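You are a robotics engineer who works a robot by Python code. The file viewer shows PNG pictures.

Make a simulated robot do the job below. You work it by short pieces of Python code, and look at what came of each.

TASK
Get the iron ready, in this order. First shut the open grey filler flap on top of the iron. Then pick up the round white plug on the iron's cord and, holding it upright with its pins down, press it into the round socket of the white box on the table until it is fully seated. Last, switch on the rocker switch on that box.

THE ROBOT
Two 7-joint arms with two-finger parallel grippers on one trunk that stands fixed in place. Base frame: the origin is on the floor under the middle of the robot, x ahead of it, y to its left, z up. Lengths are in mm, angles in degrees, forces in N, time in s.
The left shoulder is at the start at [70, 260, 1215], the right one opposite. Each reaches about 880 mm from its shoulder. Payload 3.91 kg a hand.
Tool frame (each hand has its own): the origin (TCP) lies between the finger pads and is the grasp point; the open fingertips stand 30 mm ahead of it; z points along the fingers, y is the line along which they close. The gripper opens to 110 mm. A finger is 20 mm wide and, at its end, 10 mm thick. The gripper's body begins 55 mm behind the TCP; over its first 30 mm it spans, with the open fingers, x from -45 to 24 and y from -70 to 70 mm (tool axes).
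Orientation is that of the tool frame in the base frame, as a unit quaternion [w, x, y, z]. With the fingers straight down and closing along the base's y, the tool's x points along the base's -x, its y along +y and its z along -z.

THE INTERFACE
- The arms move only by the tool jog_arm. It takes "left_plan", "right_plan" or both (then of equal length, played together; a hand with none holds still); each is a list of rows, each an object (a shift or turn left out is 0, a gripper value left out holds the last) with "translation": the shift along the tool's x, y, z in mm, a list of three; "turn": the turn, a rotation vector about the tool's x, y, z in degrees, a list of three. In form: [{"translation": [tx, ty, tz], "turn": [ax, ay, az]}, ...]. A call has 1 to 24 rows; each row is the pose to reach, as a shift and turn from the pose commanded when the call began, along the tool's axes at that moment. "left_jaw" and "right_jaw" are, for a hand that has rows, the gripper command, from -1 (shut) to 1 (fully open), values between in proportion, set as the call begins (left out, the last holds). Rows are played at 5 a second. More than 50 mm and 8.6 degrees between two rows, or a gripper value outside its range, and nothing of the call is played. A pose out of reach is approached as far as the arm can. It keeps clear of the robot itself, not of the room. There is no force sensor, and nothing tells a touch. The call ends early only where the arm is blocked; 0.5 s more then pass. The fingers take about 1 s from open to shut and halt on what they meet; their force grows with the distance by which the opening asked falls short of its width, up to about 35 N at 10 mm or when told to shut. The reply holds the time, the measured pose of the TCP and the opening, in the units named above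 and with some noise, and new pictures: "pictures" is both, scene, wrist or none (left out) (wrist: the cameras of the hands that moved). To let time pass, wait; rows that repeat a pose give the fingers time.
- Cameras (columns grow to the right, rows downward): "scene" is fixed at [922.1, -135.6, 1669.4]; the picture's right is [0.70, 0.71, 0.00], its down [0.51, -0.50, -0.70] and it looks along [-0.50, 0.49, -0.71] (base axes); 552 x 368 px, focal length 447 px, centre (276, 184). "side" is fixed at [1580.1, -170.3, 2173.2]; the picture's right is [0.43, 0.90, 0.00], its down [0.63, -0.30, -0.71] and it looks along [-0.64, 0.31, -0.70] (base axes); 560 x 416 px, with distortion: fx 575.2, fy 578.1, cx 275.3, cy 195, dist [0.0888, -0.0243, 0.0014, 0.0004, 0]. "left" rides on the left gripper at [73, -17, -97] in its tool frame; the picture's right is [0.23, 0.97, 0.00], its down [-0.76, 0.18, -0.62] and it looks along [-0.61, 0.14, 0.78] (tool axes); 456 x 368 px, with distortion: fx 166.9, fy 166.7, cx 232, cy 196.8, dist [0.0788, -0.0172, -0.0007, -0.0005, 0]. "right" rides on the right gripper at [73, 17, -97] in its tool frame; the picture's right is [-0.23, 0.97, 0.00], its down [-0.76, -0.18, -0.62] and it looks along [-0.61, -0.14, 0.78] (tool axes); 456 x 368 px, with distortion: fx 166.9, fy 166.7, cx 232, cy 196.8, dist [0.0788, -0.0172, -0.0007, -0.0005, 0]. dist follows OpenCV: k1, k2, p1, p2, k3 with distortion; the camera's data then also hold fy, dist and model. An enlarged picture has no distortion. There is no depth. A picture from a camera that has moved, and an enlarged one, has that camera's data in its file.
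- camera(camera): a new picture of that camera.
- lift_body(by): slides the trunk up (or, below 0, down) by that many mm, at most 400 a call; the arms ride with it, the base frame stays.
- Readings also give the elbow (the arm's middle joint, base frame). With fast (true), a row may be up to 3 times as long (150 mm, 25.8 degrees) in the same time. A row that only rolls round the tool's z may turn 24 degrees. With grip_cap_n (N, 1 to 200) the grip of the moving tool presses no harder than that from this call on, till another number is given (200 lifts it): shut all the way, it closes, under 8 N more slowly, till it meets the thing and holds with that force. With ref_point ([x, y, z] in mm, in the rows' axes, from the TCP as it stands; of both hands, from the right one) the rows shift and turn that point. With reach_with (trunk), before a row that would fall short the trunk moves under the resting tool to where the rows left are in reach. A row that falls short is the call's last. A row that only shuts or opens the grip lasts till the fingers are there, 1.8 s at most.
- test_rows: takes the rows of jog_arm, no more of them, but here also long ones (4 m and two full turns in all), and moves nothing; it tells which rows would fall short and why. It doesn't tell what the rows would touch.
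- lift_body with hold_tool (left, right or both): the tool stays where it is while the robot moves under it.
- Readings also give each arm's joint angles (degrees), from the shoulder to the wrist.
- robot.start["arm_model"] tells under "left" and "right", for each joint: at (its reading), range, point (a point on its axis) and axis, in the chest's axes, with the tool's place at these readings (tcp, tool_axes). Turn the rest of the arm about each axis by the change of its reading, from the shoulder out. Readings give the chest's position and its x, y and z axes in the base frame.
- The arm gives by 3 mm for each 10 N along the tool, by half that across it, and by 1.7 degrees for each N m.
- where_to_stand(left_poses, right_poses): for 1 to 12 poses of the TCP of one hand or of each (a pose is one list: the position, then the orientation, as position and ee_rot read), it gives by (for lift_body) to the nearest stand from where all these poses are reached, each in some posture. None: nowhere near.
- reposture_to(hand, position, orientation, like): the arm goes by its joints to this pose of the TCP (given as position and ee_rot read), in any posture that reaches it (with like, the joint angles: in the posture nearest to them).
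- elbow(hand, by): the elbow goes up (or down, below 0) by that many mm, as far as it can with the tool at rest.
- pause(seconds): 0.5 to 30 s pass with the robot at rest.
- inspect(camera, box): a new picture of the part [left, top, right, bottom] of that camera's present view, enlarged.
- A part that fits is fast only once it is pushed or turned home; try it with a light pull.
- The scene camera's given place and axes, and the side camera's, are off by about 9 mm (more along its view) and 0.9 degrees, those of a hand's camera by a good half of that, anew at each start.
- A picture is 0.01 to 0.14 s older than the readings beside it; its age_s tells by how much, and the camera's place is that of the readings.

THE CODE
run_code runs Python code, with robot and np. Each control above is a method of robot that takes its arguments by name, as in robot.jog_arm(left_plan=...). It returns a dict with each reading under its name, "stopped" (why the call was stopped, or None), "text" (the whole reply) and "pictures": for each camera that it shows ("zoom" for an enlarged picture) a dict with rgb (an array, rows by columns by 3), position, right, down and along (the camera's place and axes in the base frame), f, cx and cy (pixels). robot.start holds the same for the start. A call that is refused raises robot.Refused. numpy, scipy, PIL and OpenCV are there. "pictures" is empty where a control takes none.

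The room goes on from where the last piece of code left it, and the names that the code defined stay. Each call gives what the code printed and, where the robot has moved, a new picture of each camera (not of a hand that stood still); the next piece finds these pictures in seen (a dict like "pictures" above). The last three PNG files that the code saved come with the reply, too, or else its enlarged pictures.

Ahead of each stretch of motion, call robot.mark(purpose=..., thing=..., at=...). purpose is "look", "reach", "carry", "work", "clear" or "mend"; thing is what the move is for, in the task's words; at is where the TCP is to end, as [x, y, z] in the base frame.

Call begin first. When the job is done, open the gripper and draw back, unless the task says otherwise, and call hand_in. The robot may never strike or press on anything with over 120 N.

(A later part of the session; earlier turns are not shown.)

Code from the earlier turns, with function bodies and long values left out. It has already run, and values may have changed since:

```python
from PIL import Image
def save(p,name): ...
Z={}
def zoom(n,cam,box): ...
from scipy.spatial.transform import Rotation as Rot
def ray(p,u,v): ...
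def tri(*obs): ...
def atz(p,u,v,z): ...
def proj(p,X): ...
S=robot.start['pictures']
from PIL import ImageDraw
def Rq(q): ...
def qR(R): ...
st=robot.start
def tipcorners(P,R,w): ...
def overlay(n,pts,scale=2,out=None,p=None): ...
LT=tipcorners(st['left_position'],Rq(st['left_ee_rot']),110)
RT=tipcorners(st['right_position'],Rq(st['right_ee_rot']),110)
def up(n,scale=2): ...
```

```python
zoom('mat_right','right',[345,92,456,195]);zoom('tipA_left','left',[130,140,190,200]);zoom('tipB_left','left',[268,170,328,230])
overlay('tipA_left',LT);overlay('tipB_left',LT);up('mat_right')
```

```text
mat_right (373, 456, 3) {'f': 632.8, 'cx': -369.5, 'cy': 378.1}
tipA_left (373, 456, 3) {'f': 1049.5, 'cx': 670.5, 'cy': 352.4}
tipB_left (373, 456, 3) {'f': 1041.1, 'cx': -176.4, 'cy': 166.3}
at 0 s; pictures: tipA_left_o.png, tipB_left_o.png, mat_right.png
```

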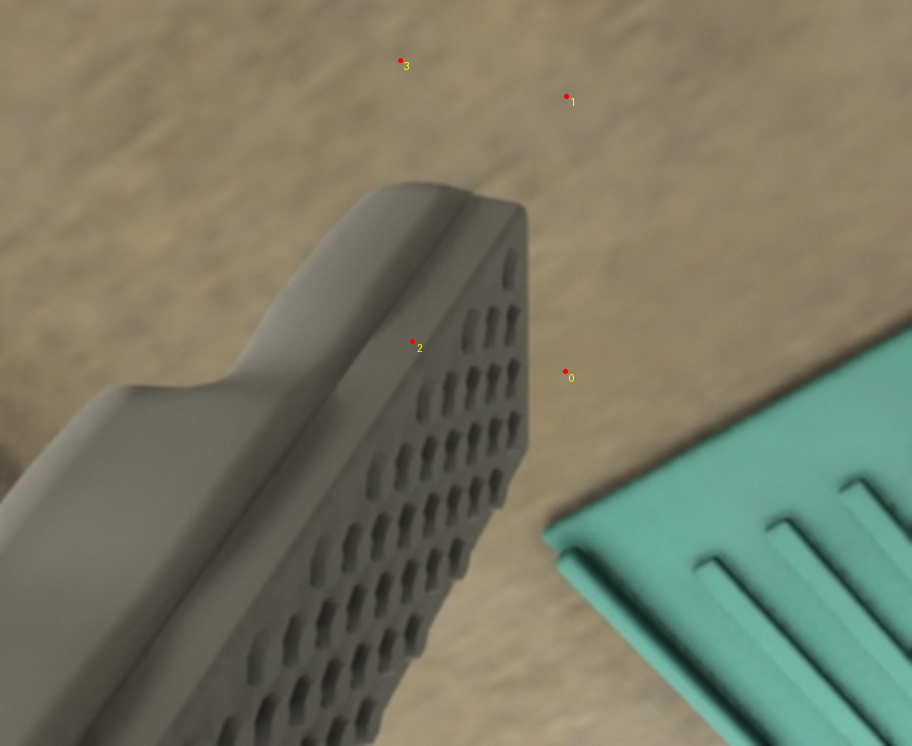

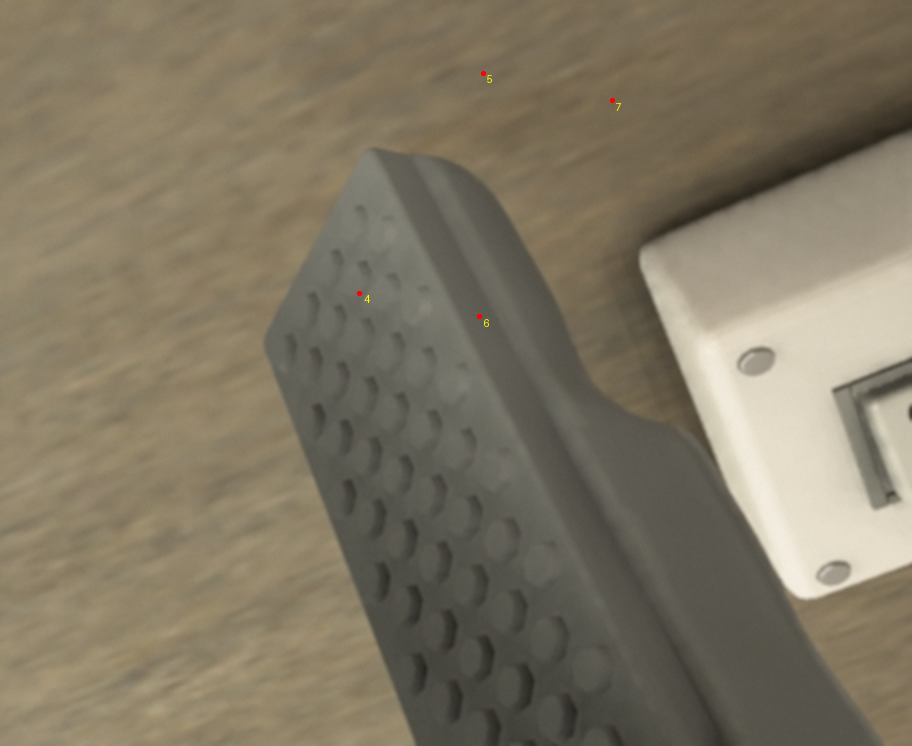

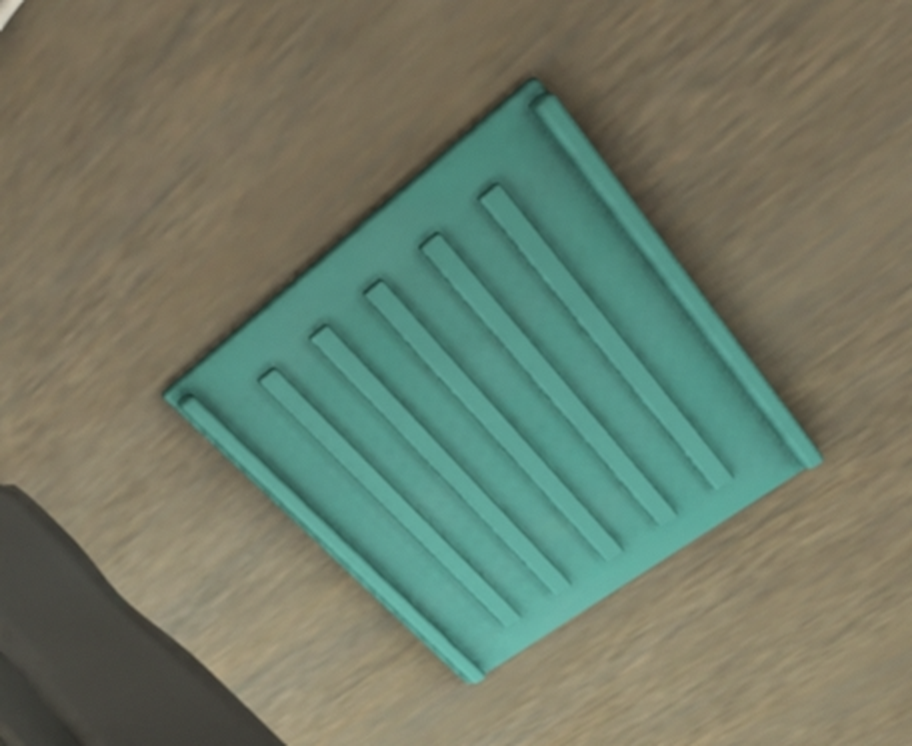

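```python
from scipy.optimize import least_squares
CAMS=['scene','side','left','right']
CAL={c:np.zeros(6) for c in CAMS}
def corr(p,cam,cal=None):
    c=(cal or CAL)[cam]
    M=np.array([p['right'],p['down'],p['along']],float).T
    U,_,Vt=np.linalg.svd(M);M=U@Vt
    q=dict(p);q['position']=np.array(p['position'])+M@c[:3]
    M2=M@Rot.from_rotvec(np.radians(c[3:])).as_matrix()
    q['right'],q['down'],q['along']=M2.T
    return q
OBS=[]  # (pic,cam,name,u,v,sig)
FIX=[]  # (pic,cam,P,R,w,side,xsign,u,v,sig)
def ob(n,name,u,v,s=1,sig=1.5):
    cam=[c for c in CAMS if c in n][0]; OBS.append((n,cam,name,u/s,v/s,sig))
def fx(n,P,R,w,ys,xs,u,v,s=1,sig=2):
    cam=[c for c in CAMS if c in n][0]; FIX.append((n,cam,np.array(P),R,w,ys,xs,u/s,v/s,sig))
PL,RL=st['left_position'],Rq(st['left_ee_rot']);PR,RR=st['right_position'],Rq(st['right_ee_rot'])
for n,P,R,pts in [('lf_scene2',PL,RL,[(286,606),(849,272),(749,217)]),('lf_side2',PL,RL,[(285,643),(843,473),(794,413)]),('rf_side2',PR,RR,[(286,660),(952,466)])]:
    for (ys,xs),(u,v) in zip([(-1,-1),(1,-1),(1,1)],pts): fx(n,P,R,110,ys,xs,u,v,2,3)
fx('rf_scene',PR,RR,110,-1,-1,173,331,1,2);fx('rf_scene',PR,RR,110,1,-1,421,195,1,2)
fx('tipA_left',PL,RL,110,-1,1,527,205,2,5);fx('tipA_left',PL,RL,110,-1,-1,528,452,2,6)
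fx('tipB_left',PL,RL,110,1,1,371,146,2,5);fx('tipB_left',PL,RL,110,1,-1,263,344,2,5)
for n,pts in [('mat_scene',[(108,172),(934,198),(1025,575),(119,546)]),('mat_side',[(229,151),(1007,368),(887,703),(75,462)]),('mat_left',[(348,198),(564,499),(388,570),(139,313)]),('mat_right',[(534,80),(822,463),(474,685),(164,397)])]:
    for i,(u,v) in enumerate(pts): ob(n,'mat%d'%i,u,v,2,1.5)
for name,l in dict(plugtop=[('plug_scene',275,158),('plug_side',275,171),('plug_left',214,193)],
  relief=[('plug_scene',353,106),('plug_side',373,148),('plug_left',336,196)],
  holeF=[('box_scene',239.5,104),('box_side',302.5,114),('box_left',327.5,200)],
  holeN=[('box_scene',247,125),('box_side',295,139.5),('box_left',289,215)],
  O=[('box_scene',251,204),('box_side',244,230.5),('box_left',156.5,246.5)],
  I=[('box_scene',287,199),('box_side',287,234),('box_left',166.5,271)],
  sc1=[('box_scene',190,185),('box_side',192,194),('box_left',185,190)],
  sc2=[('box_scene',207.5,245),('box_side',170,265),('box_left',92,228)],
  sc3=[('box_scene',329,186),('box_left',208,277)],sc4=[('box_scene',350,246),('box_left',121.5,308.5)],
  led=[('flap_scene',8,80),('flap_side',106,91)],fill=[('flap_scene',316,201),('flap_side',300,235)],
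  tab=[('flap_scene',266,92),('flap_side',249,117)],hingeN=[('flap_scene',230,233),('flap_side',215,234)]).items():
    for n,u,v in l: ob(n,name,u,v,1,4 if name in('tab','hingeN','relief') else 1.5)
PTS={}
LEVEL=[['mat0','mat1','mat2','mat3'],['sc1','sc2','sc3','sc4'],['holeF','holeN']]
def bundle(verbose=True):
    global CAL,PTS,FG
    names=sorted({o[2] for o in OBS if sum(q[2]==o[2] for q in OBS)>1})
    X0=[tri(*[(corr(Z[o[0]],o[1]),o[3],o[4]) for o in OBS if o[2]==n])[0] for n in names]
    pics={o[0]:o[1] for o in OBS+FIX}
    def res(x):
        cal={c:x[6*i:6*i+6] for i,c in enumerate(CAMS)};hw,tz,dy=x[24:27];X=dict(zip(names,x[27:].reshape(-1,3)))
        C={n:corr(Z[n],c,cal) for n,c in pics.items()}
        r=[]
        for n,c,name,u,v,s in OBS:
            if name in X: r+=list((proj(C[n],X[name])-[u,v])/s)
        for n,c,P,R,w,ys,xs,u,v,s in FIX:
            r+=list((proj(C[n],P+R@np.array([xs*hw,ys*(w/2+dy),tz]))-[u,v])/s)
        for c in CAMS:
            k=1 if c in('scene','side') else .55
            r+=list(cal[c]/(k*np.array([5,5,8,.55,.55,.55])))
        r+=[(hw-9.7)/.5,(tz-30)/.7,dy/.5]
        for g in LEVEL:
            if all(n in X for n in g):
                z=np.array([X[n][2] for n in g]);r+=list((z-z.mean())/.4)
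        return np.array(r)
    x0=np.concatenate([CAL[c] for c in CAMS]+[[9.7,30,0]]+X0)
    s=least_squares(res,x0,loss='soft_l1',f_scale=1.5)
    CAL={c:s.x[6*i:6*i+6] for i,c in enumerate(CAMS)};FG=s.x[24:27];PTS=dict(zip(names,s.x[27:].reshape(-1,3)))
    sd=np.sqrt(np.diag(np.linalg.inv(s.jac.T@s.jac)))
    r=res(s.x)
    if verbose:
        print('rms',np.sqrt((r**2).mean()),'max',abs(r).max(),'fg',FG)
        for c in CAMS: print(c,np.array2string(CAL[c],precision=2))
        for i,n in enumerate(names): print(n,PTS[n],'+-',sd[27+3*i:30+3*i])
        k=0
        for o in [o for o in OBS if o[2] in names]+FIX:
            if abs(r[k:k+2]).max()>2.2: print('  big',o[0],o[2] if isinstance(o[2],str) else o[5:7],r[k:k+2])
            k+=2
bundle()
```

```text
rms 0.4410597422702679 max 2.2128603975896786 fg [ 9.7 30.   0.8]
scene [ 0.98  2.14  9.23 -0.17  0.29  0.04]
side [ 3.35  0.36 -1.43  0.3   0.44  0.16]
left [ 3.57 -4.25 -9.74 -0.02  0.55  0.3 ]
right [ 2.46  0.13 -1.65  0.07  0.27 -0.11]
I [531.1 781.9 908.8] +- [1.2 1.6 1.7]
O [518.  768.3 905.5] +- [1.1 1.6 1.7]
fill [840.4 268.2 968.7] +- [1.3 1.5 2.6]
hingeN [833.3 251.1 970.7] +- [1.6 1.8 3.3]
holeF [465.7 835.4 908.8] +- [1.3 1.8 1.7]
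holeN [479.3 822.1 908.8] +- [1.2 1.7 1.7]
led [788.5 247.1 970.4] +- [1.4 1.4 2.6]
mat0 [493.7 418.9 862.1] +- [1.2 1.1 1.6]
mat1 [672.7 585.8 862.2] +- [1.1 1.5 1.6]
mat2 [763.8 488.4 862.2] +- [1.1 1.4 1.6]
mat3 [585.3 321.4 862.1] +- [1.2 1.  1.6]
plugtop [394.8 432.  901.3] +- [0.8 0.7 1.2]
relief [390.3 466.7 893.1] +- [1.1 1.1 1.8]
sc1 [482.3 765.  899.6] +- [1.2 1.5 1.6]
sc2 [517.8 729.8 899.6] +- [1.1 1.5 1.6]
sc3 [536.2 819.  899.6] +- [1.3 1.9 1.6]
sc4 [571.5 783.2 899.6] +- [1.2 1.8 1.6]
tab [826.6 262.  998.2] +- [1.6 1.8 3.2]
at 0 s; pictures: none, as the robot has not moved
```

```python
def C(n): return corr(Z[n],[c for c in CAMS if c in n][0])
def T(*a): return tri(*[(C(n),u,v) for n,u,v in a])
print('boot base',T(('iron_scene',131,124),('iron_side',188,112)))
print('boot top',T(('iron_scene',137,93),('iron_side',187,88)))
print('arch',T(('iron_scene',85,34),('iron_side',160,38)))
print('arch',T(('iron_scene',55,31),('iron_side',143,35)))
print('button rear',T(('flap_scene',56,100),('flap_side',130,118)))
print('button sym a',T(('flap_scene',144,97),('flap_side',199,128)))
print('button sym b',T(('flap_scene',133,141),('flap_side',172,152)))
print('nose',T(('flap_scene',405,240),('flap_side',357,277)))
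zoom('flap_scene2','scene',[396,316,429,344]);zoom('flap_side2','side',[288,285,312,307]);up('flap_scene2');up('flap_side2')
zoom('cord_scene','scene',[280,265,370,325]);
```

```text
boot base (array([720.9, 218.7, 968.6]), array([0.6, 0.6]))
boot top (array([720.7, 218.8, 993. ]), array([0., 0.]))
arch (array([ 694.4,  212.8, 1015.9]), array([0.1, 0.1]))
arch (array([ 683.3,  206.6, 1011.2]), array([0.7, 0.7]))
button rear (array([797.3, 249. , 971. ]), array([0.8, 0.8]))
button sym a (array([808.3, 260. , 973.4]), array([0.2, 0.2]))
button sym b (array([811.8, 251.5, 973.8]), array([0.1, 0.1]))
nose (array([855.2, 274.1, 967.9]), array([0.6, 0.6]))
flap_scene2 (368, 552, 3) {'f': 5879.4, 'cx': -1518.0, 'cy': -1734.9}
flap_side2 (414, 560, 3) {'f': 8742.0, 'cx': -94.3, 'cy': -1314.8}
cord_scene (368, 552, 3) {'f': 2743.7, 'cx': -24.5, 'cy': -496.8}
at 0 s; pictures: flap_scene2.png, flap_side2.png, cord_scene.png
```

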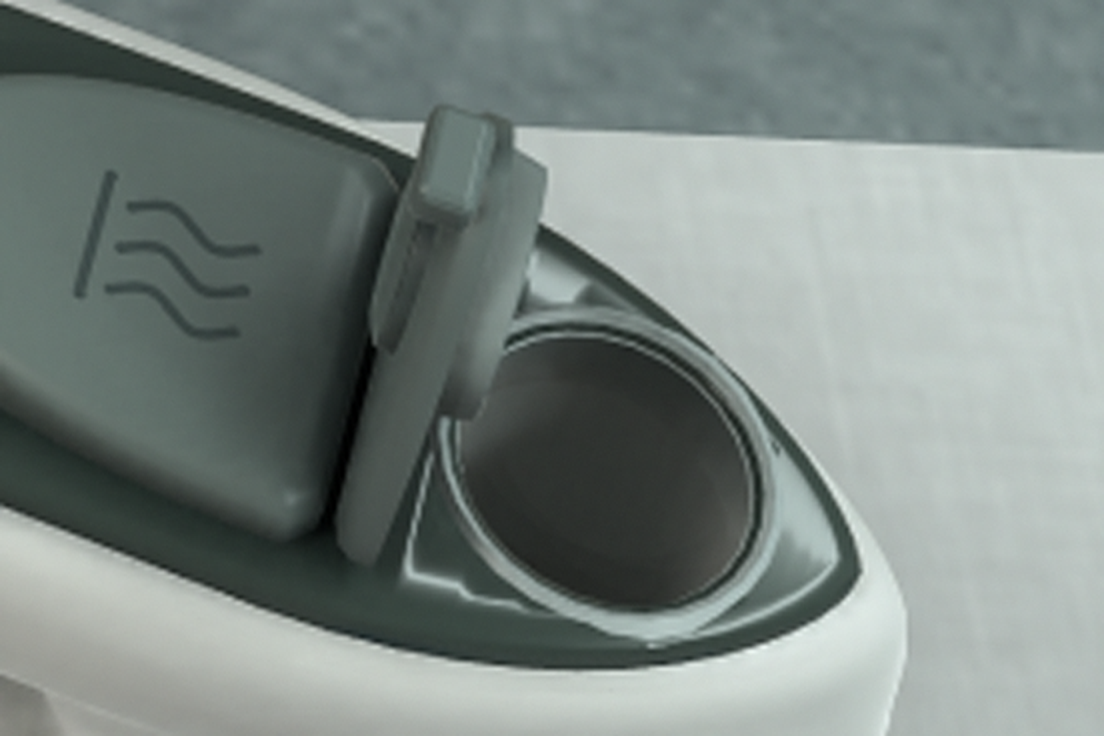

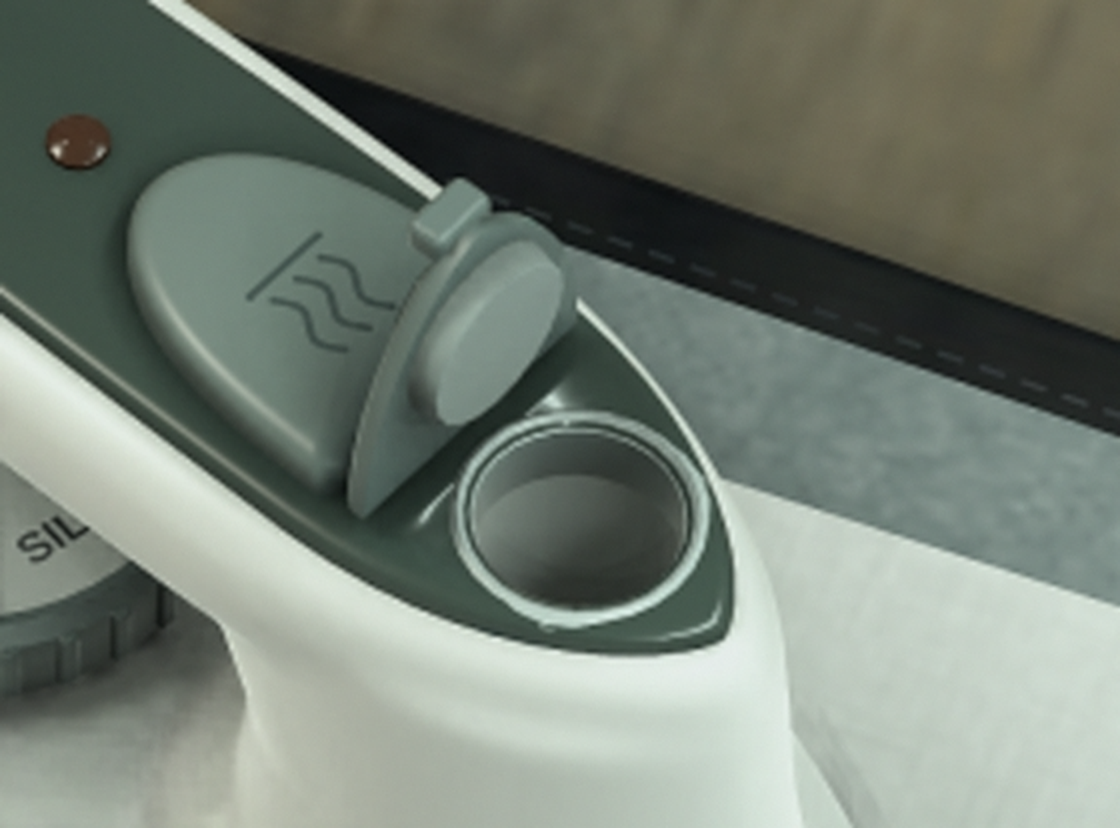

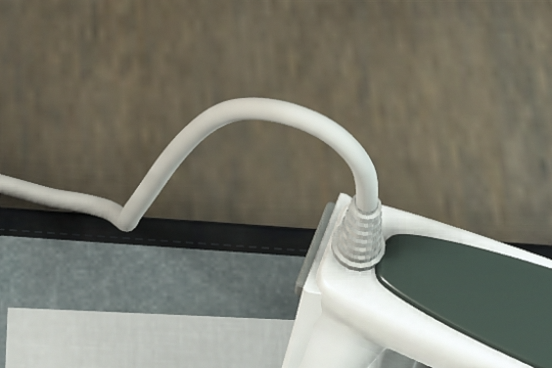

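```python
R0=np.array([[-1,0,0],[0,1,0],[0,0,-1.]])
def Rz(a): return Rot.from_euler('z',a,degrees=True).as_matrix()
def ori(psi,tilt=0,az=0):
    ax=Rz(az)@np.array([0,-1.,0])
    return Rot.from_rotvec(np.radians(tilt)*ax).as_matrix()@Rz(psi)@R0
CMD=[np.array(st['left_position'],float),R0.copy()]
def row(P,R,base=None):
    P0,Rb=base or CMD
    return {'translation':[float(x) for x in Rb.T@(np.array(P)-P0)],'turn':[float(x) for x in np.degrees(Rot.from_matrix(Rb.T@R).as_rotvec())]}
A=np.array([np.cos(np.radians(22.4)),np.sin(np.radians(22.4)),0]);UP=np.array([0,0,1.]);B=np.cross(UP,A)
H=np.array([827.6,262.9,971.])
for tilt in(15,20,25,30,35,40):
    R=ori(0,tilt,0);tip=H+20*A+4*UP
    P=tip-30*R[:,2]
    r=robot.test_rows(left_plan=[row(P,R)])
    print(tilt,P,r['text'])
    print('   ',robot.where_to_stand(left_poses=[list(map(float,P))+qR(R)])['text'])
```

```text
15 [ 838.3  270.5 1004. ] left hand would fall short: row 1 (row 1: joint 1, 2 at its end (1 is at the shoulder); short by 222.0 mm and 6.0 degrees; no clear posture reaches the last pose from here; it does with the tool turned by [0.0, -30.0, 0.0] degrees about the base axes; with reach_with the robot looks for a place from which the rows are in reach)
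    by: None
20 [ 835.8  270.5 1003.2] left hand would fall short: row 1 (row 1: joint 1, 2 at its end (1 is at the shoulder); short by 206.0 mm and 8.0 degrees; no clear posture reaches the last pose from here; it does with the tool turned by [0.0, -30.0, 0.0] degrees about the base axes; with reach_with the robot looks for a place from which the rows are in reach)
    by: None
25 [ 833.4  270.5 1002.2] left hand would fall short: row 1 (row 1: joint 1, 2 at its end (1 is at the shoulder); short by 190.0 mm and 9.0 degrees; another posture of the arm reaches the last pose; with reach_with the robot looks for a place from which the rows are in reach)
    by: None
30 [ 831.1  270.5 1001. ] left hand would fall short: row 1 (row 1: joint 1, 2 at its end (1 is at the shoulder); short by 175.0 mm and 10.0 degrees; another posture of the arm reaches the last pose; with reach_with the robot looks for a place from which the rows are in reach)
    by: None
35 [828.9 270.5 999.6] left hand would fall short: row 1 (row 1: joint 1, 2 at its end (1 is at the shoulder); short by 161.0 mm and 11.0 degrees; another posture of the arm reaches the last pose; with reach_with the robot looks for a place from which the rows are in reach)
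    by: 0.0
40 [826.8 270.5 998. ] left hand would fall short: row 1 (row 1: joint 1, 2 at its end (1 is at the shoulder); short by 147.0 mm and 12.0 degrees; another posture of the arm reaches the last pose; with reach_with the robot looks for a place from which the rows are in reach)
    by: 0.0
at 0 s; pictures: scene, side
```

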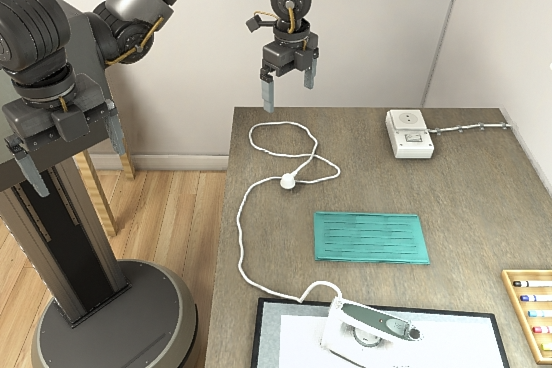

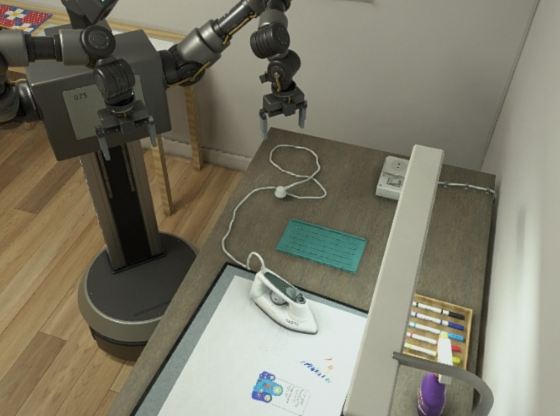

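```python
AM=st['arm_model']['left'];q0=np.array(AM['at']);RNG=np.array(AM['range']);CH=np.array(st['chest position']);CA=np.array(st['chest axes']).T
def fk(q,ch=None,full=False):
    ch=CH if ch is None else ch
    R=np.eye(3);t=np.zeros(3);pts=[]
    for i in range(7):
        p=np.array(AM['point'][i]);a=np.array(AM['axis'][i]);a=a/np.linalg.norm(a)
        pts.append(R@p+t)
        Ri=Rot.from_rotvec(a*np.radians(q[i]-q0[i])).as_matrix()
        t=t+R@(p-Ri@p);R=R@Ri
    P=R@np.array(AM['tcp'])+t;Rt=R@np.array(AM['tool_axes']).T
    if full: return ch+CA@P,CA@Rt,[ch+CA@p for p in pts]
    return ch+CA@P,CA@Rt
def ik(P,R,qi,ch=None,w=0.02,mid=0.0):
    qi=np.clip(qi,RNG[:,0]+1.01,RNG[:,1]-1.01)
    def f(q):
        p,r=fk(q,ch)
        return np.concatenate([p-P,np.degrees(Rot.from_matrix(r@R.T).as_rotvec())*4,w*(q-qi),mid*((q-RNG.mean(1))/(np.diff(RNG,axis=1)[:,0]/2))**4])
    s=least_squares(f,qi,bounds=(RNG[:,0]+1,RNG[:,1]-1));e=f(s.x)
    return s.x,np.linalg.norm(e[:6])
print(fk(q0,full=True))
rng=np.random.default_rng(0)
def sols(P,R,n=25,ch=None):
    out=[]
    for k in range(n):
        q,e=ik(P,R,rng.uniform(RNG[:,0],RNG[:,1]),ch,w=0.0005,mid=0.5)
        if e<1.5 and not any(abs(q-o).max()<15 for o in out): out.append(q)
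    return out
for tilt in (30,40):
    R=ori(0,tilt,0);P=H+20*A+4*UP-30*R[:,2]
    print('flap',tilt)
    for q in sols(P,R): print(q,fk(q,full=True)[2][3])
print('plug')
for q in sols(np.array([395,432,912.]),ori(-83)): print(q,fk(q,full=True)[2][3])
print('socket')
for q in sols(np.array([472.5,829,942.]),ori(46)): print(q,fk(q,full=True)[2][3])
print('switch')
for q in sols(np.array([531,782,939.]),ori(46)): print(q,fk(q,full=True)[2][3])
```

```text
(array([ 376.9,  445.1, 1143.6]), array([[-1., -0., -0.],
       [-0.,  1., -0.],
       [ 0., -0., -1.]]), [array([  67.9,  187.8, 1215.5]), array([  67.9,  260.2, 1215.4]), array([  84.3,  346.6, 1287.3]), array([ 152.6,  541.5, 1456. ]), array([ 343.7,  419. , 1398.5]), array([ 376.9,  445.1, 1333.6]), array([ 376.9,  445.2, 1278.6])])
flap 30
[  94.9    3.  -138.    19.2  -43.3   30.7  131. ] [ 447.5  259.6 1225.1]
[  94.7   -1.   138.5   18.3   43.8   30.8 -132.4] [ 447.2  274.6 1223.3]
[ 72.9   6.4  -8.2  30.7 -31.8 -70.2  32. ] [ 436.8  298.2 1134. ]
flap 40
[ 67.9  13.4 -22.9  45.  -45.9 -58.9  56.7] [ 422.3  336.5 1102.5]
plug
[ 107.2   65.7 -122.7  121.5  -72.    -2.7   60.3] [ 244.   594.5 1252.8]
[106.9  -6.8 122.2 122.2  55.9  -0.7  76.6] [ 435.2  241.8 1309.9]
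[-51.6 128.5  18.3 122.6 -45.    0.4  63.3] [ 276.9  550.2 1343.5]
socket
switch
at 0 s; pictures: none, as the robot has not moved
```

```python
for psi in (46,-134,136,-44):
    print(psi,[robot.where_to_stand(left_poses=[[472.5,829,z]+qR(ori(psi))])['text'] for z in (938,970)], robot.test_rows(left_plan=[row([472.5,829,942],ori(psi))])['text'])
def best(P,R,ch,n=12):
    o=[ik(P,R,rng.uniform(RNG[:,0],RNG[:,1]),ch,w=0.0002,mid=0.05) for k in range(n)]
    o.sort(key=lambda x:x[1]);return o
for dz in (100,0,-50,-100,-150,-200,-300):
    o=best(np.array([472.5,829,942.]),ori(46),CH+[0,0,dz])
    print(dz,[(np.round(q).astype(int).tolist(),round(e,1)) for q,e in o[:5]])
```

```text
46 ['by: None', 'by: None'] left hand would fall short: row 1 (row 1: joint 1 at its end (1 is at the shoulder); short by 47.0 mm and 5.0 degrees; no clear posture reaches the last pose from here; it does with the tool turned by [30.0, 1.0, 0.0] degrees about the base axes; with reach_with the robot looks for a place from which the rows are in reach)
-134 ['by: None', 'by: None'] left hand would fall short: row 1 (row 1: joint 1 at its end (1 is at the shoulder); short by 45.0 mm and 13.0 degrees; no clear posture reaches the last pose from here; it does with the tool turned by [30.0, 1.0, 0.0] degrees about the base axes; with reach_with the robot looks for a place from which the rows are in reach)
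136 ['by: None', 'by: None'] left hand would fall short: row 1 (row 1: joint 1, 7 at its end (1 is at the shoulder); short by 109.0 mm and 34.0 degrees; no clear posture reaches the last pose from here; it does with the tool turned by [22.0, -21.0, 0.0] degrees about the base axes; with reach_with the robot looks for a place from which the rows are in reach)
-44 ['by: None', 'by: None'] left hand would fall short: row 1 (row 1: joint 1 at its end (1 is at the shoulder); short by 47.0 mm and 5.0 degrees; no clear posture reaches the last pose from here; it does with the tool turned by [30.0, 1.0, 0.0] degrees about the base axes; with reach_with the robot looks for a place from which the rows are in reach)
100 [([58, 50, 25, 10, 0, -77, -9], np.float64(24.3)), ([58, 50, 25, 10, 0, -77, -9], np.float64(24.3)), ([58, 50, 25, 10, 0, -77, -9], np.float64(24.3)), ([72, 51, -146, 8, -34, 60, 137], np.float64(35.8)), ([72, 51, -146, 8, -34, 60, 137], np.float64(35.8))]
0 [([71, 53, 16, 10, 0, -87, -9], np.float64(9.5)), ([71, 53, 16, 10, 0, -87, -9], np.float64(9.5)), ([71, 53, 16, 10, 0, -87, -9], np.float64(9.5)), ([101, 52, 146, 29, 43, 54, -150], np.float64(31.4)), ([-65, 129, -32, 48, 21, 50, -171], np.float64(44.7))]
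-50 [([77, 54, 10, 10, 0, -92, -9], np.float64(6.2)), ([77, 54, 10, 10, 0, -92, -9], np.float64(6.2)), ([-65, 128, -19, 39, -1, 63, 170], np.float64(22.8)), ([-65, 128, -19, 39, -1, 63, 170], np.float64(22.8)), ([-65, 128, -19, 39, -1, 63, 170], np.float64(22.8))]
-100 [([84, 54, 5, 10, 0, -96, -9], np.float64(5.8)), ([84, 54, 5, 10, 0, -96, -9], np.float64(5.8)), ([84, 54, 5, 10, 0, -96, -9], np.float64(5.8)), ([-65, 128, -20, 30, 0, 73, 171], np.float64(13.6)), ([-65, 128, -20, 30, 0, 73, 171], np.float64(13.6))]
-150 [([91, 55, -1, 10, 0, -100, -9], np.float64(8.1)), ([91, 55, -1, 10, 0, -100, -9], np.float64(8.1)), ([-65, 128, -20, 21, 0, 82, 171], np.float64(10.4)), ([-65, 128, -20, 21, 0, 82, 171], np.float64(10.4)), ([122, 51, 146, 30, 27, 74, -166], np.float64(21.8))]
-200 [([98, 54, -7, 10, 0, -103, -9], np.float64(13.1)), ([98, 54, -7, 10, 0, -103, -9], np.float64(13.1)), ([98, 54, -7, 10, 0, -103, -9], np.float64(13.1)), ([-65, 128, -20, 12, 0, 91, 171], np.float64(13.1)), ([-65, 128, -20, 12, 0, 91, 171], np.float64(13.1))]
-300 [([-55, 131, -28, 10, 0, 97, 171], np.float64(31.3)), ([-55, 131, -28, 10, 0, 97, 171], np.float64(31.3)), ([-55, 131, -28, 10, 0, 97, 171], np.float64(31.3)), ([112, 53, -17, 10, 0, -108, -9], np.float64(31.3)), ([-53, 129, -27, 10, 19, 97, -171], np.float64(34.1))]
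at 0 s; pictures: scene, side
```

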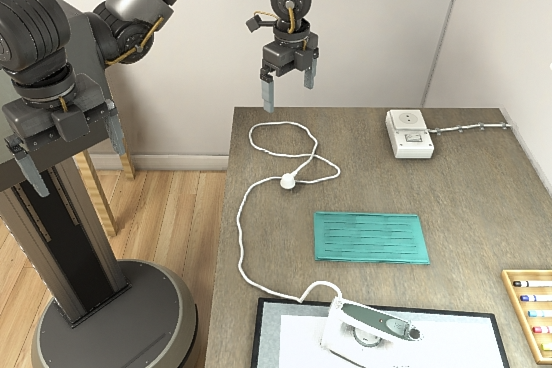

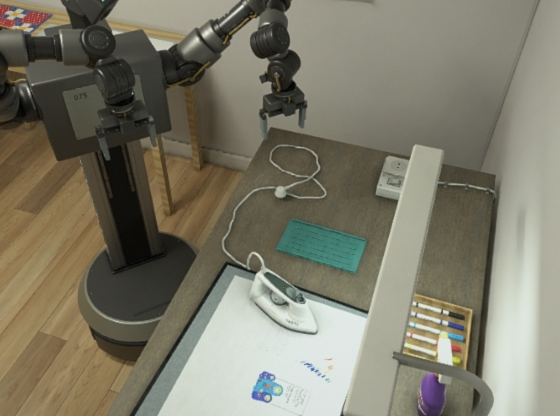

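```python
SOCK=np.array([472.5,828.8,908.8])
for tilt in (5,10,15,20,25,30):
    R=ori(45.6,tilt,45.6)
    ps=[SOCK+[0,0,h]-30*R[:,2] for h in (4,45)]
    print(tilt,ps[0],robot.where_to_stand(left_poses=[list(map(float,p))+qR(R) for p in ps])['text'], robot.test_rows(left_plan=[row(ps[0],R)])['text'][40:])
    for dz in (0,-60):
        o=[ik(ps[0],R,np.array(qi,float),CH+[0,0,dz],w=0.0005,mid=0.3) for qi in ([70,50,0,30,0,-70,0],[90,60,-90,30,-60,-30,70],[-50,130,0,50,0,50,150])]
        print('    ',dz,[(np.round(q).astype(int).tolist(),float(round(e,1))) for q,e in o])
```

```text
5 [470.7 826.9 942.7] by: None : joint 1 at its end (1 is at the shoulder); short by 30.0 mm and 3.0 degrees; another posture of the arm reaches the last pose; with reach_with the robot looks for a place from which the rows are in reach)
     0 [([60, 52, 26, 25, -11, -92, 0], 0.0), ([91, 54, -146, 15, -58, 50, 116], 21.3), ([-65, 126, -14, 47, -8, 49, 164], 23.2)]
     -60 [([69, 55, 22, 22, -28, -96, 15], 0.0), ([102, 55, -146, 17, -68, 44, 108], 27.0), ([-65, 127, -19, 37, -1, 62, 170], 5.9)]
10 [468.9 825.1 942.3] by: None : joint 1 at its end (1 is at the shoulder); short by 9.0 mm and 1.0 degrees; another posture of the arm reaches the last pose; with reach_with the robot looks for a place from which the rows are in reach)
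     0 [([56, 55, 29, 26, -44, -87, 30], 0.0), ([91, 54, -146, 14, -55, 50, 117], 4.3), ([-65, 125, -12, 48, -9, 45, 163], 10.0)]
     -60 [([66, 57, 25, 23, -51, -92, 36], 0.0), ([101, 55, -146, 16, -66, 44, 109], 9.9), ([-63, 125, -4, 40, -29, 53, 147], 0.0)]
15 [467.1 823.3 941.8] by: 0.0 
     0 [([50, 54, 34, 34, -56, -85, 41], 0.0), ([94, 61, -122, 23, -64, 23, 107], 0.0), ([-65, 121, 3, 48, -26, 37, 147], 0.0)]
     -60 [([59, 56, 33, 32, -62, -92, 45], 0.0), ([105, 59, -131, 22, -69, 27, 105], 0.0), ([-56, 122, 3, 47, -38, 39, 139], 0.0)]
20 [465.3 821.5 941. ] by: 0.0 
     0 [([42, 49, 44, 47, -54, -88, 37], 0.0), ([90, 71, -99, 40, -65, 1, 106], 0.0), ([-60, 117, 8, 55, -32, 25, 142], 0.0)]
     -60 [([50, 48, 47, 51, -52, -99, 31], 0.0), ([105, 70, -109, 40, -71, 2, 106], 0.0), ([-50, 117, 9, 55, -43, 26, 135], 0.0)]
25 [463.6 819.7 940. ] by: -100.0 
     0 [([37, 45, 50, 57, -49, -88, 32], 0.0), ([83, 77, -88, 52, -62, -7, 110], 0.0), ([-55, 113, 10, 62, -33, 14, 140], 0.0)]
     -60 [([44, 44, 51, 62, -42, -98, 21], 0.0), ([102, 77, -101, 52, -69, -7, 109], 0.0), ([-44, 112, 11, 62, -44, 14, 133], 0.0)]
30 [462.  818.1 938.8] by: -100.0 
     0 [([34, 42, 53, 64, -47, -85, 29], 0.0), ([72, 81, -77, 61, -57, -13, 112], 0.0), ([-50, 109, 10, 67, -33, 5, 138], 0.0)]
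     -60 [([41, 41, 53, 69, -38, -96, 17], 0.0), ([94, 81, -90, 61, -65, -13, 112], 0.0), ([-38, 108, 12, 68, -45, 4, 131], 0.0)]
at 0 s; pictures: scene, side
```

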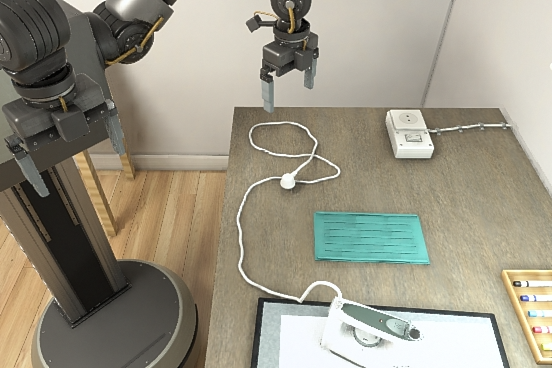

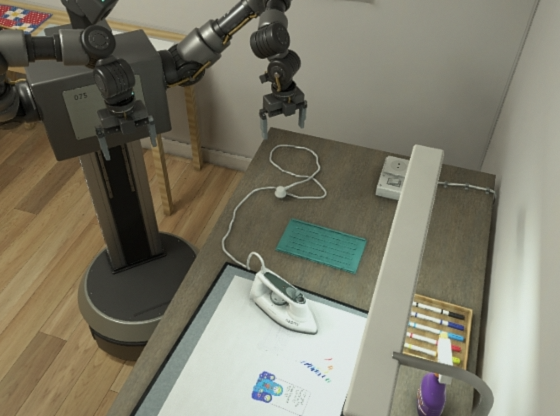

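```python
RF=ori(-3,35,-3)
def tcp_from_low(low,R): return low-30*R[:,2]-10*R[:,0]
lowF=H+20*A+2*UP
for qi in ([95,3,-138,19,-43,30,131],[90,20,-110,35,-50,0,125],[80,20,-80,40,-55,-20,100]):
    q,e=ik(tcp_from_low(lowF,RF),RF,np.array(qi,float),w=0.003,mid=0.3);print(q,e,fk(q,full=True)[2][3])
PRE=tcp_from_low(H-55*A+60*UP,RF);print('PRE',PRE)
for qi in ([95,3,-138,50,-43,30,131],[90,20,-110,60,-50,0,125],[80,30,-85,60,-55,-20,110]):
    q,e=ik(PRE,RF,np.array(qi,float),w=0.003,mid=0.3);print('pre',q,e,fk(q,full=True)[2][3])
    for s in np.linspace(0,1,9):
        p,r,pts=fk(q0+(q-q0)*s,full=True);print('   ',round(s,2),p,'z',np.round(r[:,2],2),'el',pts[3],'wr',pts[5])
print('wall',atz(corr(S['scene'],'scene'),140,171,0),atz(corr(S['scene'],'scene'),225,172,0),'table',[atz(corr(S['scene'],'scene'),u,v,860) for u,v in[(233,107),(499,108),(205,367)]])
```

```text
[  94.4    8.9 -116.8   25.3  -47.6   13.1  115.9] 0.0005496345822848286 [ 446.   291.5 1230.7]
[  93.7    8.4 -113.4   23.   -49.3   11.7  112.5] 0.0018569747814826572 [ 446.4  287.8 1227.5]
[ 83.4  10.3 -43.2  17.4 -51.9 -38.   62.8] 0.0026183051508477874 [ 444.1  307.3 1194.6]
PRE [ 767.7  242.4 1061.3]
pre [ 105.6   22.2 -111.4   65.   -55.5   -3.6  132.3] 0.0002880413557304144 [ 419.   376.3 1301.7]
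    0.0 [ 376.9  445.1 1143.6] z [-0. -0. -1.] el [ 152.6  541.5 1456. ] wr [ 376.9  445.1 1333.6]
    0.12 [ 384.2  513.6 1121.8] z [ 0.2 -0.2 -1. ] el [  92.8  596.9 1389.2] wr [ 349.3  544.4 1306. ]
    0.25 [ 401.   548.2 1066.3] z [ 0.3 -0.3 -0.9] el [  73.4  630.  1301.4] wr [ 341.   604.9 1237.4]
    0.38 [441.4 536.5 997.7] z [ 0.4 -0.4 -0.8] el [  99.3  638.6 1215.7] wr [ 369.4  614.9 1155.1]
    0.5 [502.8 482.  941.7] z [ 0.4 -0.5 -0.8] el [ 163.2  622.6 1154.4] wr [ 431.   576.  1090.5]
    0.62 [571.9 403.1 915.1] z [ 0.3 -0.5 -0.8] el [ 247.8  584.2 1132.9] wr [ 507.2  501.4 1064.3]
    0.75 [639.  325.6 922.4] z [ 0.3 -0.5 -0.8] el [ 331.3  527.1 1156. ] wr [ 577.2  410.8 1080.6]
    0.88 [704.  270.2 966.9] z [ 0.4 -0.3 -0.9] el [ 393.2  456.1 1217.2] wr [ 629.   322.7 1133.3]
    1.0 [ 767.7  242.4 1061.3] z [ 0.6 -0.  -0.8] el [ 419.   376.3 1301.7] wr [ 658.9  248.  1217. ]
pre [ 101.8   23.1 -102.    63.3  -60.5   -8.4  127.3] 0.00020125505686407815 [ 421.4  381.2 1283. ]
    0.0 [ 376.9  445.1 1143.6] z [-0. -0. -1.] el [ 152.6  541.5 1456. ] wr [ 376.9  445.1 1333.6]
    0.12 [ 387.2  514.9 1125.4] z [ 0.2 -0.1 -1. ] el [  94.2  596.2 1390.3] wr [ 350.6  542.9 1309.8]
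    0.25 [ 404.7  554.2 1074. ] z [ 0.3 -0.3 -0.9] el [  74.3  629.4 1304. ] wr [ 342.  605. 1246.]
    0.38 [ 444.1  549.5 1007.5] z [ 0.4 -0.4 -0.8] el [  98.   638.7 1218.9] wr [ 368.3  619.6 1167. ]
    0.5 [505.  501.9 951.1] z [ 0.4 -0.5 -0.8] el [ 158.9  624.  1156. ] wr [ 427.9  586.5 1102.7]
    0.62 [575.6 426.5 922.9] z [ 0.4 -0.5 -0.8] el [ 241.5  587.  1130.5] wr [ 504.   516.  1074.5]
    0.75 [644.4 346.7 929.4] z [ 0.4 -0.4 -0.8] el [ 325.2  531.2 1147.9] wr [ 575.8  425.5 1088.1]
    0.88 [708.5 282.7 972.7] z [ 0.4 -0.3 -0.9] el [ 390.   460.9 1203.2] wr [ 629.3  332.2 1138.1]
    1.0 [ 767.7  242.4 1061.3] z [ 0.6 -0.  -0.8] el [ 421.4  381.2 1283. ] wr [ 658.9  248.  1217. ]
pre [ 97.5  23.6 -91.1  61.4 -65.7 -14.5 122. ] 0.00029755196541895107 [ 423.9  383.7 1261.8]
    0.0 [ 376.9  445.1 1143.6] z [-0. -0. -1.] el [ 152.6  541.5 1456. ] wr [ 376.9  445.1 1333.6]
    0.12 [ 391.   516.2 1129.4] z [ 0.2 -0.1 -1. ] el [  95.7  595.7 1391. ] wr [ 352.2  541.2 1313.7]
    0.25 [ 409.7  560.5 1082.5] z [ 0.3 -0.2 -0.9] el [  75.7  628.8 1306.1] wr [ 343.4  604.8 1255. ]
    0.38 [ 448.2  563.2 1018.6] z [ 0.4 -0.3 -0.8] el [  97.3  638.7 1221.3] wr [ 367.6  624.  1179.6]
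    0.5 [508.4 522.8 961.9] z [ 0.4 -0.4 -0.8] el [ 155.4  625.  1156.6] wr [ 425.   596.7 1115.8]
    0.62 [579.9 451.4 932. ] z [ 0.4 -0.4 -0.8] el [ 235.8  589.  1126.9] wr [ 500.6  530.7 1085.3]
    0.75 [650.2 369.3 936.9] z [ 0.4 -0.4 -0.8] el [ 319.4  534.  1138.3] wr [ 574.1  440.5 1095.8]
    0.88 [713.4 296.4 978.6] z [ 0.4 -0.2 -0.9] el [ 387.1  463.9 1187.2] wr [ 629.3  342.  1142.7]
    1.0 [ 767.7  242.4 1061.3] z [ 0.6 -0.  -0.8] el [ 423.9  383.7 1261.8] wr [ 659.  248. 1217.]
wall [-814.6  570.1    0. ] [-489.8  888.9    0. ] table [array([ 40.2, 560.6, 860. ]), array([ 606.8, 1129.9,  860. ]), array([599.3,  10.2, 860. ])]
at 0 s; pictures: none, as the robot has not moved
```

```python
def pathstat(q,P):
    ps=np.array([fk(q0+(q-q0)*s)[0] for s in np.linspace(0,1,21)])
    d=(P-ps[0]);L=np.linalg.norm(d);d/=L
    dev=max(np.linalg.norm(p-ps[0]-np.clip((p-ps[0])@d,0,L)*d) for p in ps)
    return ps[:,2].min(),dev,np.linalg.norm(np.diff(ps,axis=0),axis=1).sum()+np.linalg.norm(PRE-P)
res=[]
for P in ([740,255,1090],[700,280,1120],[650,320,1130],[600,360,1130],[550,420,1130],[500,480,1130],[650,320,1180]):
  P=np.array(P,float)
  for tilt in (15,35):
    R=ori(-3,tilt,-3)
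    for qi in ([120,25,-135,70,-40,10,140],[100,30,-105,70,-60,-10,125],[80,35,-70,70,-70,-30,110],[55,40,-45,70,-75,-50,90]):
        q,e=ik(P,R,np.array(qi,float),w=0.01,mid=0.3)
        if e<1: print(P,tilt,np.round(q).astype(int),'minz %.0f dev %.0f len %.0f'%pathstat(q,P),fk(q,full=True)[2][3])
```

```text
[ 740.  255. 1090.] 15 [ 115    9 -139   49  -56   38  135] minz 877 dev 241 len 859 [ 420.2  299.  1351.7]
[ 740.  255. 1090.] 15 [ 109    9 -122   38  -72   28  119] minz 876 dev 243 len 868 [ 430.2  293.8 1323.9]
[ 740.  255. 1090.] 15 [ 105    7 -110   26  -81   19  108] minz 871 dev 255 len 891 [ 436.1  278.1 1306.3]
[ 740.  255. 1090.] 15 [ 105    6 -106   22  -83   16  104] minz 868 dev 261 len 904 [ 437.4  269.9 1302.1]
[ 740.  255. 1090.] 35 [ 117   23 -128   77  -47    3  144] minz 934 dev 186 len 760 [ 394.6  386.8 1361.7]
[ 740.  255. 1090.] 35 [ 106   28 -101   73  -64   -9  132] minz 952 dev 188 len 738 [ 405.6  409.7 1303.7]
[ 740.  255. 1090.] 35 [ 93  27 -73  68 -78 -24 121] minz 969 dev 202 len 743 [ 416.2  408.6 1243.9]
[ 740.  255. 1090.] 35 [ 89  26 -63  66 -83 -31 117] minz 975 dev 209 len 750 [ 419.9  402.3 1222.9]
[ 700.  280. 1120.] 15 [ 122   17 -134   64  -60   31  136] minz 933 dev 200 len 821 [ 392.5  352.1 1389.7]
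[ 700.  280. 1120.] 15 [ 114   20 -112   56  -78   18  123] minz 941 dev 198 len 810 [ 407.2  363.7 1350.8]
[ 700.  280. 1120.] 15 [ 111   20 -104   53  -83   12  120] minz 944 dev 200 len 811 [ 411.6  364.5 1338.5]
[ 700.  280. 1120.] 15 [ 111   20 -104   53  -83   12  120] minz 944 dev 200 len 811 [ 411.6  364.5 1338.5]
[ 700.  280. 1120.] 35 [ 124   29 -128   88  -50    1  146] minz 969 dev 165 len 753 [ 363.   424.8 1388.6]
[ 700.  280. 1120.] 35 [ 111   34 -101   84  -68   -9  136] minz 985 dev 166 len 728 [ 378.5  448.8 1325.5]
[ 700.  280. 1120.] 35 [ 98  34 -77  80 -82 -20 129] minz 996 dev 177 len 730 [ 393.4  448.3 1268.6]
[ 700.  280. 1120.] 35 [ 97  34 -75  80 -83 -21 129] minz 997 dev 177 len 730 [ 394.1  447.8 1266.2]
[ 650.  320. 1130.] 15 [ 128   27 -133   80  -61   26  139] minz 970 dev 169 len 791 [ 354.9  414.4 1410.5]
[ 650.  320. 1130.] 15 [ 118   32 -110   75  -79   15  130] minz 980 dev 164 len 767 [ 371.3  433.7 1363.8]
[ 650.  320. 1130.] 15 [ 115   32 -105   73  -83   12  128] minz 982 dev 165 len 765 [ 375.4  435.8 1352.4]
[ 650.  320. 1130.] 15 [ 115   32 -105   73  -83   12  128] minz 982 dev 165 len 765 [ 375.4  435.8 1352.4]
[ 650.  320. 1130.] 35 [ 129   38 -130   99  -52   -1  147] minz 994 dev 145 len 740 [ 321.8  475.2 1398.4]
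[ 650.  320. 1130.] 35 [ 115   44 -102   97  -70   -9  140] minz 1009 dev 144 len 709 [ 339.1  498.9 1332.4]
[ 650.  320. 1130.] 35 [102  44 -81  95 -83 -15 136] minz 1018 dev 150 len 705 [ 354.5  499.9 1283.3]
[ 650.  320. 1130.] 35 [102  44 -81  95 -83 -15 136] minz 1018 dev 150 len 705 [ 354.5  499.9 1283.3]
[ 600.  360. 1130.] 15 [ 133   37 -134   92  -62   22  140] minz 991 dev 149 len 780 [ 314.3  468.  1416.2]
[ 600.  360. 1130.] 15 [ 122   42 -111   89  -80   13  133] minz 1002 dev 141 len 747 [ 330.9  489.5 1365.2]
[ 600.  360. 1130.] 15 [ 119   42 -106   88  -83   11  132] minz 1004 dev 142 len 744 [ 334.6  491.7 1355. ]
[ 600.  360. 1130.] 15 [ 119   42 -106   88  -83   11  132] minz 1004 dev 142 len 744 [ 334.6  491.7 1355. ]
[ 600.  360. 1130.] 35 [ 134   47 -131  109  -54   -4  146] minz 1010 dev 129 len 735 [ 277.3  522.7 1392.8]
[ 600.  360. 1130.] 35 [ 118   53 -103  108  -72   -9  141] minz 1025 dev 127 len 699 [ 294.6  543.3 1327.9]
[ 600.  360. 1130.] 35 [105  53 -83 106 -83 -13 139] minz 1034 dev 129 len 689 [ 309.2  544.7 1286.2]
[ 600.  360. 1130.] 35 [105  53 -83 106 -83 -13 139] minz 1034 dev 129 len 689 [ 309.2  544.8 1286.2]
[ 550.  420. 1130.] 15 [ 139   47 -137  100  -66   19  135] minz 1004 dev 136 len 796 [ 262.8  523.3 1407.7]
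[ 550.  420. 1130.] 15 [ 127   52 -113   98  -82   13  131] minz 1018 dev 128 len 755 [ 278.4  543.  1356.5]
[ 550.  420. 1130.] 15 [ 126   53 -111   98  -83   12  130] minz 1019 dev 128 len 753 [ 279.7  543.7 1353. ]
[ 550.  420. 1130.] 15 [ 126   53 -111   98  -83   12  130] minz 1019 dev 128 len 753 [ 279.7  543.7 1353. ]
[ 550.  420. 1130.] 35 [ 140   60 -132  116  -60   -4  139] minz 1027 dev 117 len 743 [ 217.1  576.5 1363.2]
[ 550.  420. 1130.] 35 [ 121   65 -102  114  -75   -7  136] minz 1044 dev 118 len 703 [ 233.6  589.2 1307.3]
[ 550.  420. 1130.] 35 [108  65 -84 114 -83  -9 135] minz 1054 dev 118 len 687 [ 245.9  590.  1276.7]
[ 550.  420. 1130.] 35 [108  65 -84 114 -83  -9 135] minz 1054 dev 118 len 687 [ 245.9  590.  1276.7]
[ 500.  480. 1130.] 15 [ 147   58 -140  105  -72   17  127] minz 1015 dev 124 len 827 [ 207.6  570.  1384.8]
[ 500.  480. 1130.] 15 [ 136   62 -121  103  -83   14  125] minz 1028 dev 127 len 791 [ 218.5  582.2 1349. ]
[ 500.  480. 1130.] 15 [ 136   62 -121  103  -83   14  125] minz 1028 dev 127 len 791 [ 218.5  582.2 1349. ]
[ 500.  480. 1130.] 15 [ 136   62 -121  103  -83   14  125] minz 1028 dev 127 len 791 [ 218.5  582.2 1349. ]
[ 500.  480. 1130.] 35 [ 145   74 -127  118  -70   -2  129] minz 1048 dev 124 len 760 [ 156.5  617.5 1308.6]
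[ 500.  480. 1130.] 35 [122  76 -98 118 -79  -4 128] minz 1067 dev 123 len 719 [ 169.9  621.1 1275. ]
[ 500.  480. 1130.] 35 [112  77 -86 117 -83  -5 128] minz 1074 dev 121 len 703 [ 176.   621.2 1262.3]
[ 500.  480. 1130.] 35 [112  77 -86 117 -83  -5 128] minz 1074 dev 121 len 703 [ 176.   621.2 1262.2]
[ 650.  320. 1180.] 15 [ 132   25 -134   75  -64   32  136] minz 984 dev 179 len 839 [ 344.6  399.3 1435.2]
[ 650.  320. 1180.] 15 [ 123   29 -113   70  -82   21  126] minz 993 dev 168 len 819 [ 363.9  416.3 1394.9]
[ 650.  320. 1180.] 15 [ 123   29 -112   69  -83   20  126] minz 993 dev 168 len 819 [ 365.4  417.  1391.8]
[ 650.  320. 1180.] 15 [ 123   29 -112   69  -83   20  126] minz 993 dev 168 len 819 [ 365.4  417.  1391.8]
[ 650.  320. 1180.] 35 [ 134   37 -129   96  -55    5  146] minz 1014 dev 144 len 777 [ 309.1  467.7 1422.6]
[ 650.  320. 1180.] 35 [ 120   42 -102   94  -73   -3  139] minz 1029 dev 140 len 747 [ 332.5  489.8 1361.9]
[ 650.  320. 1180.] 35 [112  42 -87  92 -83  -9 136] minz 1036 dev 143 len 743 [ 347.3  491.6 1327.5]
[ 650.  320. 1180.] 35 [111  42 -87  92 -83  -9 136] minz 1036 dev 143 len 743 [ 347.3  491.6 1327.5]
at 0 s; pictures: none, as the robot has not moved
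```

```python
for P in ([600,350,1060],[570,380,1060],[560,400,1075],[540,400,1070]):
  P=np.array(P,float)
  for qi in ([112,55,-104,108,-70,-14,142],[100,55,-85,108,-78,-20,138]):
    q,e=ik(P,RF,np.array(qi,float),w=0.01,mid=0.3)
    print(P,np.round(q).astype(int),'minz %.0f dev %.0f len %.0f'%pathstat(q,P),fk(q,full=True)[2][3])
WP=np.array([570,380,1060.]);qW,e=ik(WP,RF,np.array([104,58,-95,110,-73,-18,140.]),w=0.01,mid=0.3);print(qW)
for s in np.linspace(0,1,9):
    p,r,pts=fk(q0+(qW-q0)*s,full=True);print('   ',round(s,2),p,'z',np.round(r[:,2],2),'el',pts[3],'wr',pts[5])
from scipy.spatial.transform import Slerp
def follow(q,keys,n=6,show=True):
    P0,Ra=fk(q)
    for P,R in keys:
        sl=Slerp([0,1],Rot.from_matrix([Ra,R]))
        for s in np.linspace(0,1,n+1)[1:]:
            q,e=ik(P0+(P-P0)*s,sl(s).as_matrix(),q,w=0.02,mid=0.3)
        if show: print(P,np.round(q).astype(int),round(e,1),'el',fk(q,full=True)[2][3])
        P0,Ra=P,R
    return q
RP=ori(-83,20,-83);RS=ori(45.6,20,45.6)
follow(qW,[(PRE,RF),(tcp_from_low(lowF,RF),RF),(PRE,RF),(np.array([395,460,980.]),RP),(np.array([395,442,912.]),RP),(np.array([430,640,1000.]),ori(-20,20,-20)),(SOCK+[0,0,45]-30*RS[:,2],RS),(SOCK+[0,0,4]-30*RS[:,2],RS),(np.array([531,782,909.])-30*RS[:,2],RS)]);
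```

```text
[ 600.  350. 1060.] [ 110   53 -105  110  -66  -17  142] minz 989 dev 139 len 687 [ 307.2  544.8 1292.3]
[ 600.  350. 1060.] [100  54 -90 110 -74 -19 140] minz 995 dev 141 len 680 [ 312.1  547.6 1259.6]
[ 570.  380. 1060.] [ 111   60 -105  115  -67  -17  140] minz 999 dev 133 len 688 [ 273.   571.8 1286.1]
[ 570.  380. 1060.] [101  60 -90 115 -74 -18 139] minz 1005 dev 134 len 679 [ 278.   573.9 1255.5]
[ 560.  400. 1075.] [ 114   63 -105  116  -68  -14  138] minz 1012 dev 129 len 690 [ 253.3  583.5 1288.4]
[ 560.  400. 1075.] [103  63 -89 115 -75 -16 137] minz 1019 dev 129 len 679 [ 259.3  585.1 1260. ]
[ 540.  400. 1070.] [ 114   65 -105  120  -69  -15  140] minz 1012 dev 127 len 690 [ 241.7  590.6 1284.9]
[ 540.  400. 1070.] [103  66 -89 120 -76 -16 140] minz 1019 dev 126 len 678 [ 247.5  592.1 1257.7]
[105.7  60.2 -97.  115.2 -70.7 -17.5 139.7]
    0.0 [ 376.9  445.1 1143.6] z [-0. -0. -1.] el [ 152.6  541.5 1456. ] wr [ 376.9  445.1 1333.6]
    0.12 [ 364.6  502.7 1133.6] z [ 0.1 -0.1 -1. ] el [  91.7  580.9 1417.3] wr [ 337.4  511.4 1321.4]
    0.25 [ 359.2  534.6 1102.8] z [ 0.2 -0.1 -1. ] el [  55.9  610.8 1360.6] wr [ 311.3  553.6 1285.7]
    0.38 [ 370.6  538.9 1062.6] z [ 0.3 -0.2 -0.9] el [  50.   630.3 1298.4] wr [ 308.2  568.9 1239.5]
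    0.5 [ 399.9  518.7 1026.7] z [ 0.4 -0.2 -0.9] el [  72.9  638.8 1244. ] wr [ 328.1  558.5 1198.1]
    0.62 [ 441.5  482.  1005.6] z [ 0.4 -0.2 -0.9] el [ 118.4  636.5 1208.9] wr [ 363.6  526.8 1173. ]
    0.75 [ 487.1  439.4 1004. ] z [ 0.4 -0.2 -0.9] el [ 175.6  624.  1200.8] wr [ 403.4  481.5 1169.3]
    0.88 [ 530.9  402.3 1022.2] z [ 0.5 -0.1 -0.9] el [ 232.   602.6 1222.2] wr [ 437.7  431.5 1185.2]
    1.0 [ 570.  380. 1060.] z [ 0.6 -0.  -0.8] el [ 275.4  573.5 1270. ] wr [ 461.2  385.6 1215.7]
[ 767.7  242.4 1061.3] [ 101   23 -101   63  -61   -9  127] 0.0 el [ 421.6  381.5 1281.2]
[ 837.1  271.  1003.3] [  93    8 -112   22  -50   11  112] 0.0 el [ 446.5  286.8 1226.8]
[ 767.7  242.4 1061.3] [ 102   23 -102   63  -60   -8  128] 0.0 el [ 421.3  381.1 1283.7]
[395. 460. 980.] [ 110   80 -109  113  -76   18   42] 0.0 el [ 157.4  628.6 1236.9]
[395. 442. 912.] [ 100   78 -113  113  -63   11   42] 0.0 el [ 173.   625.  1221.2]
[ 430.  640. 1000.] [ 110   88 -103   89  -78    7   73] 0.0 el [ 112.5  637.2 1224.2]
[465.3 821.5 982. ] [ 101   71 -107   40  -69    2  106] 0.0 el [ 219.9  607.6 1235.8]
[465.3 821.5 941. ] [  94   71 -106   41  -63    4  109] 0.0 el [ 220.6  607.8 1216.4]
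[523.8 774.7 937.2] [  92   64 -104   41  -64    2  115] 0.0 el [ 261.6  586.8 1213.9]
at 0 s; pictures: none, as the robot has not moved
```

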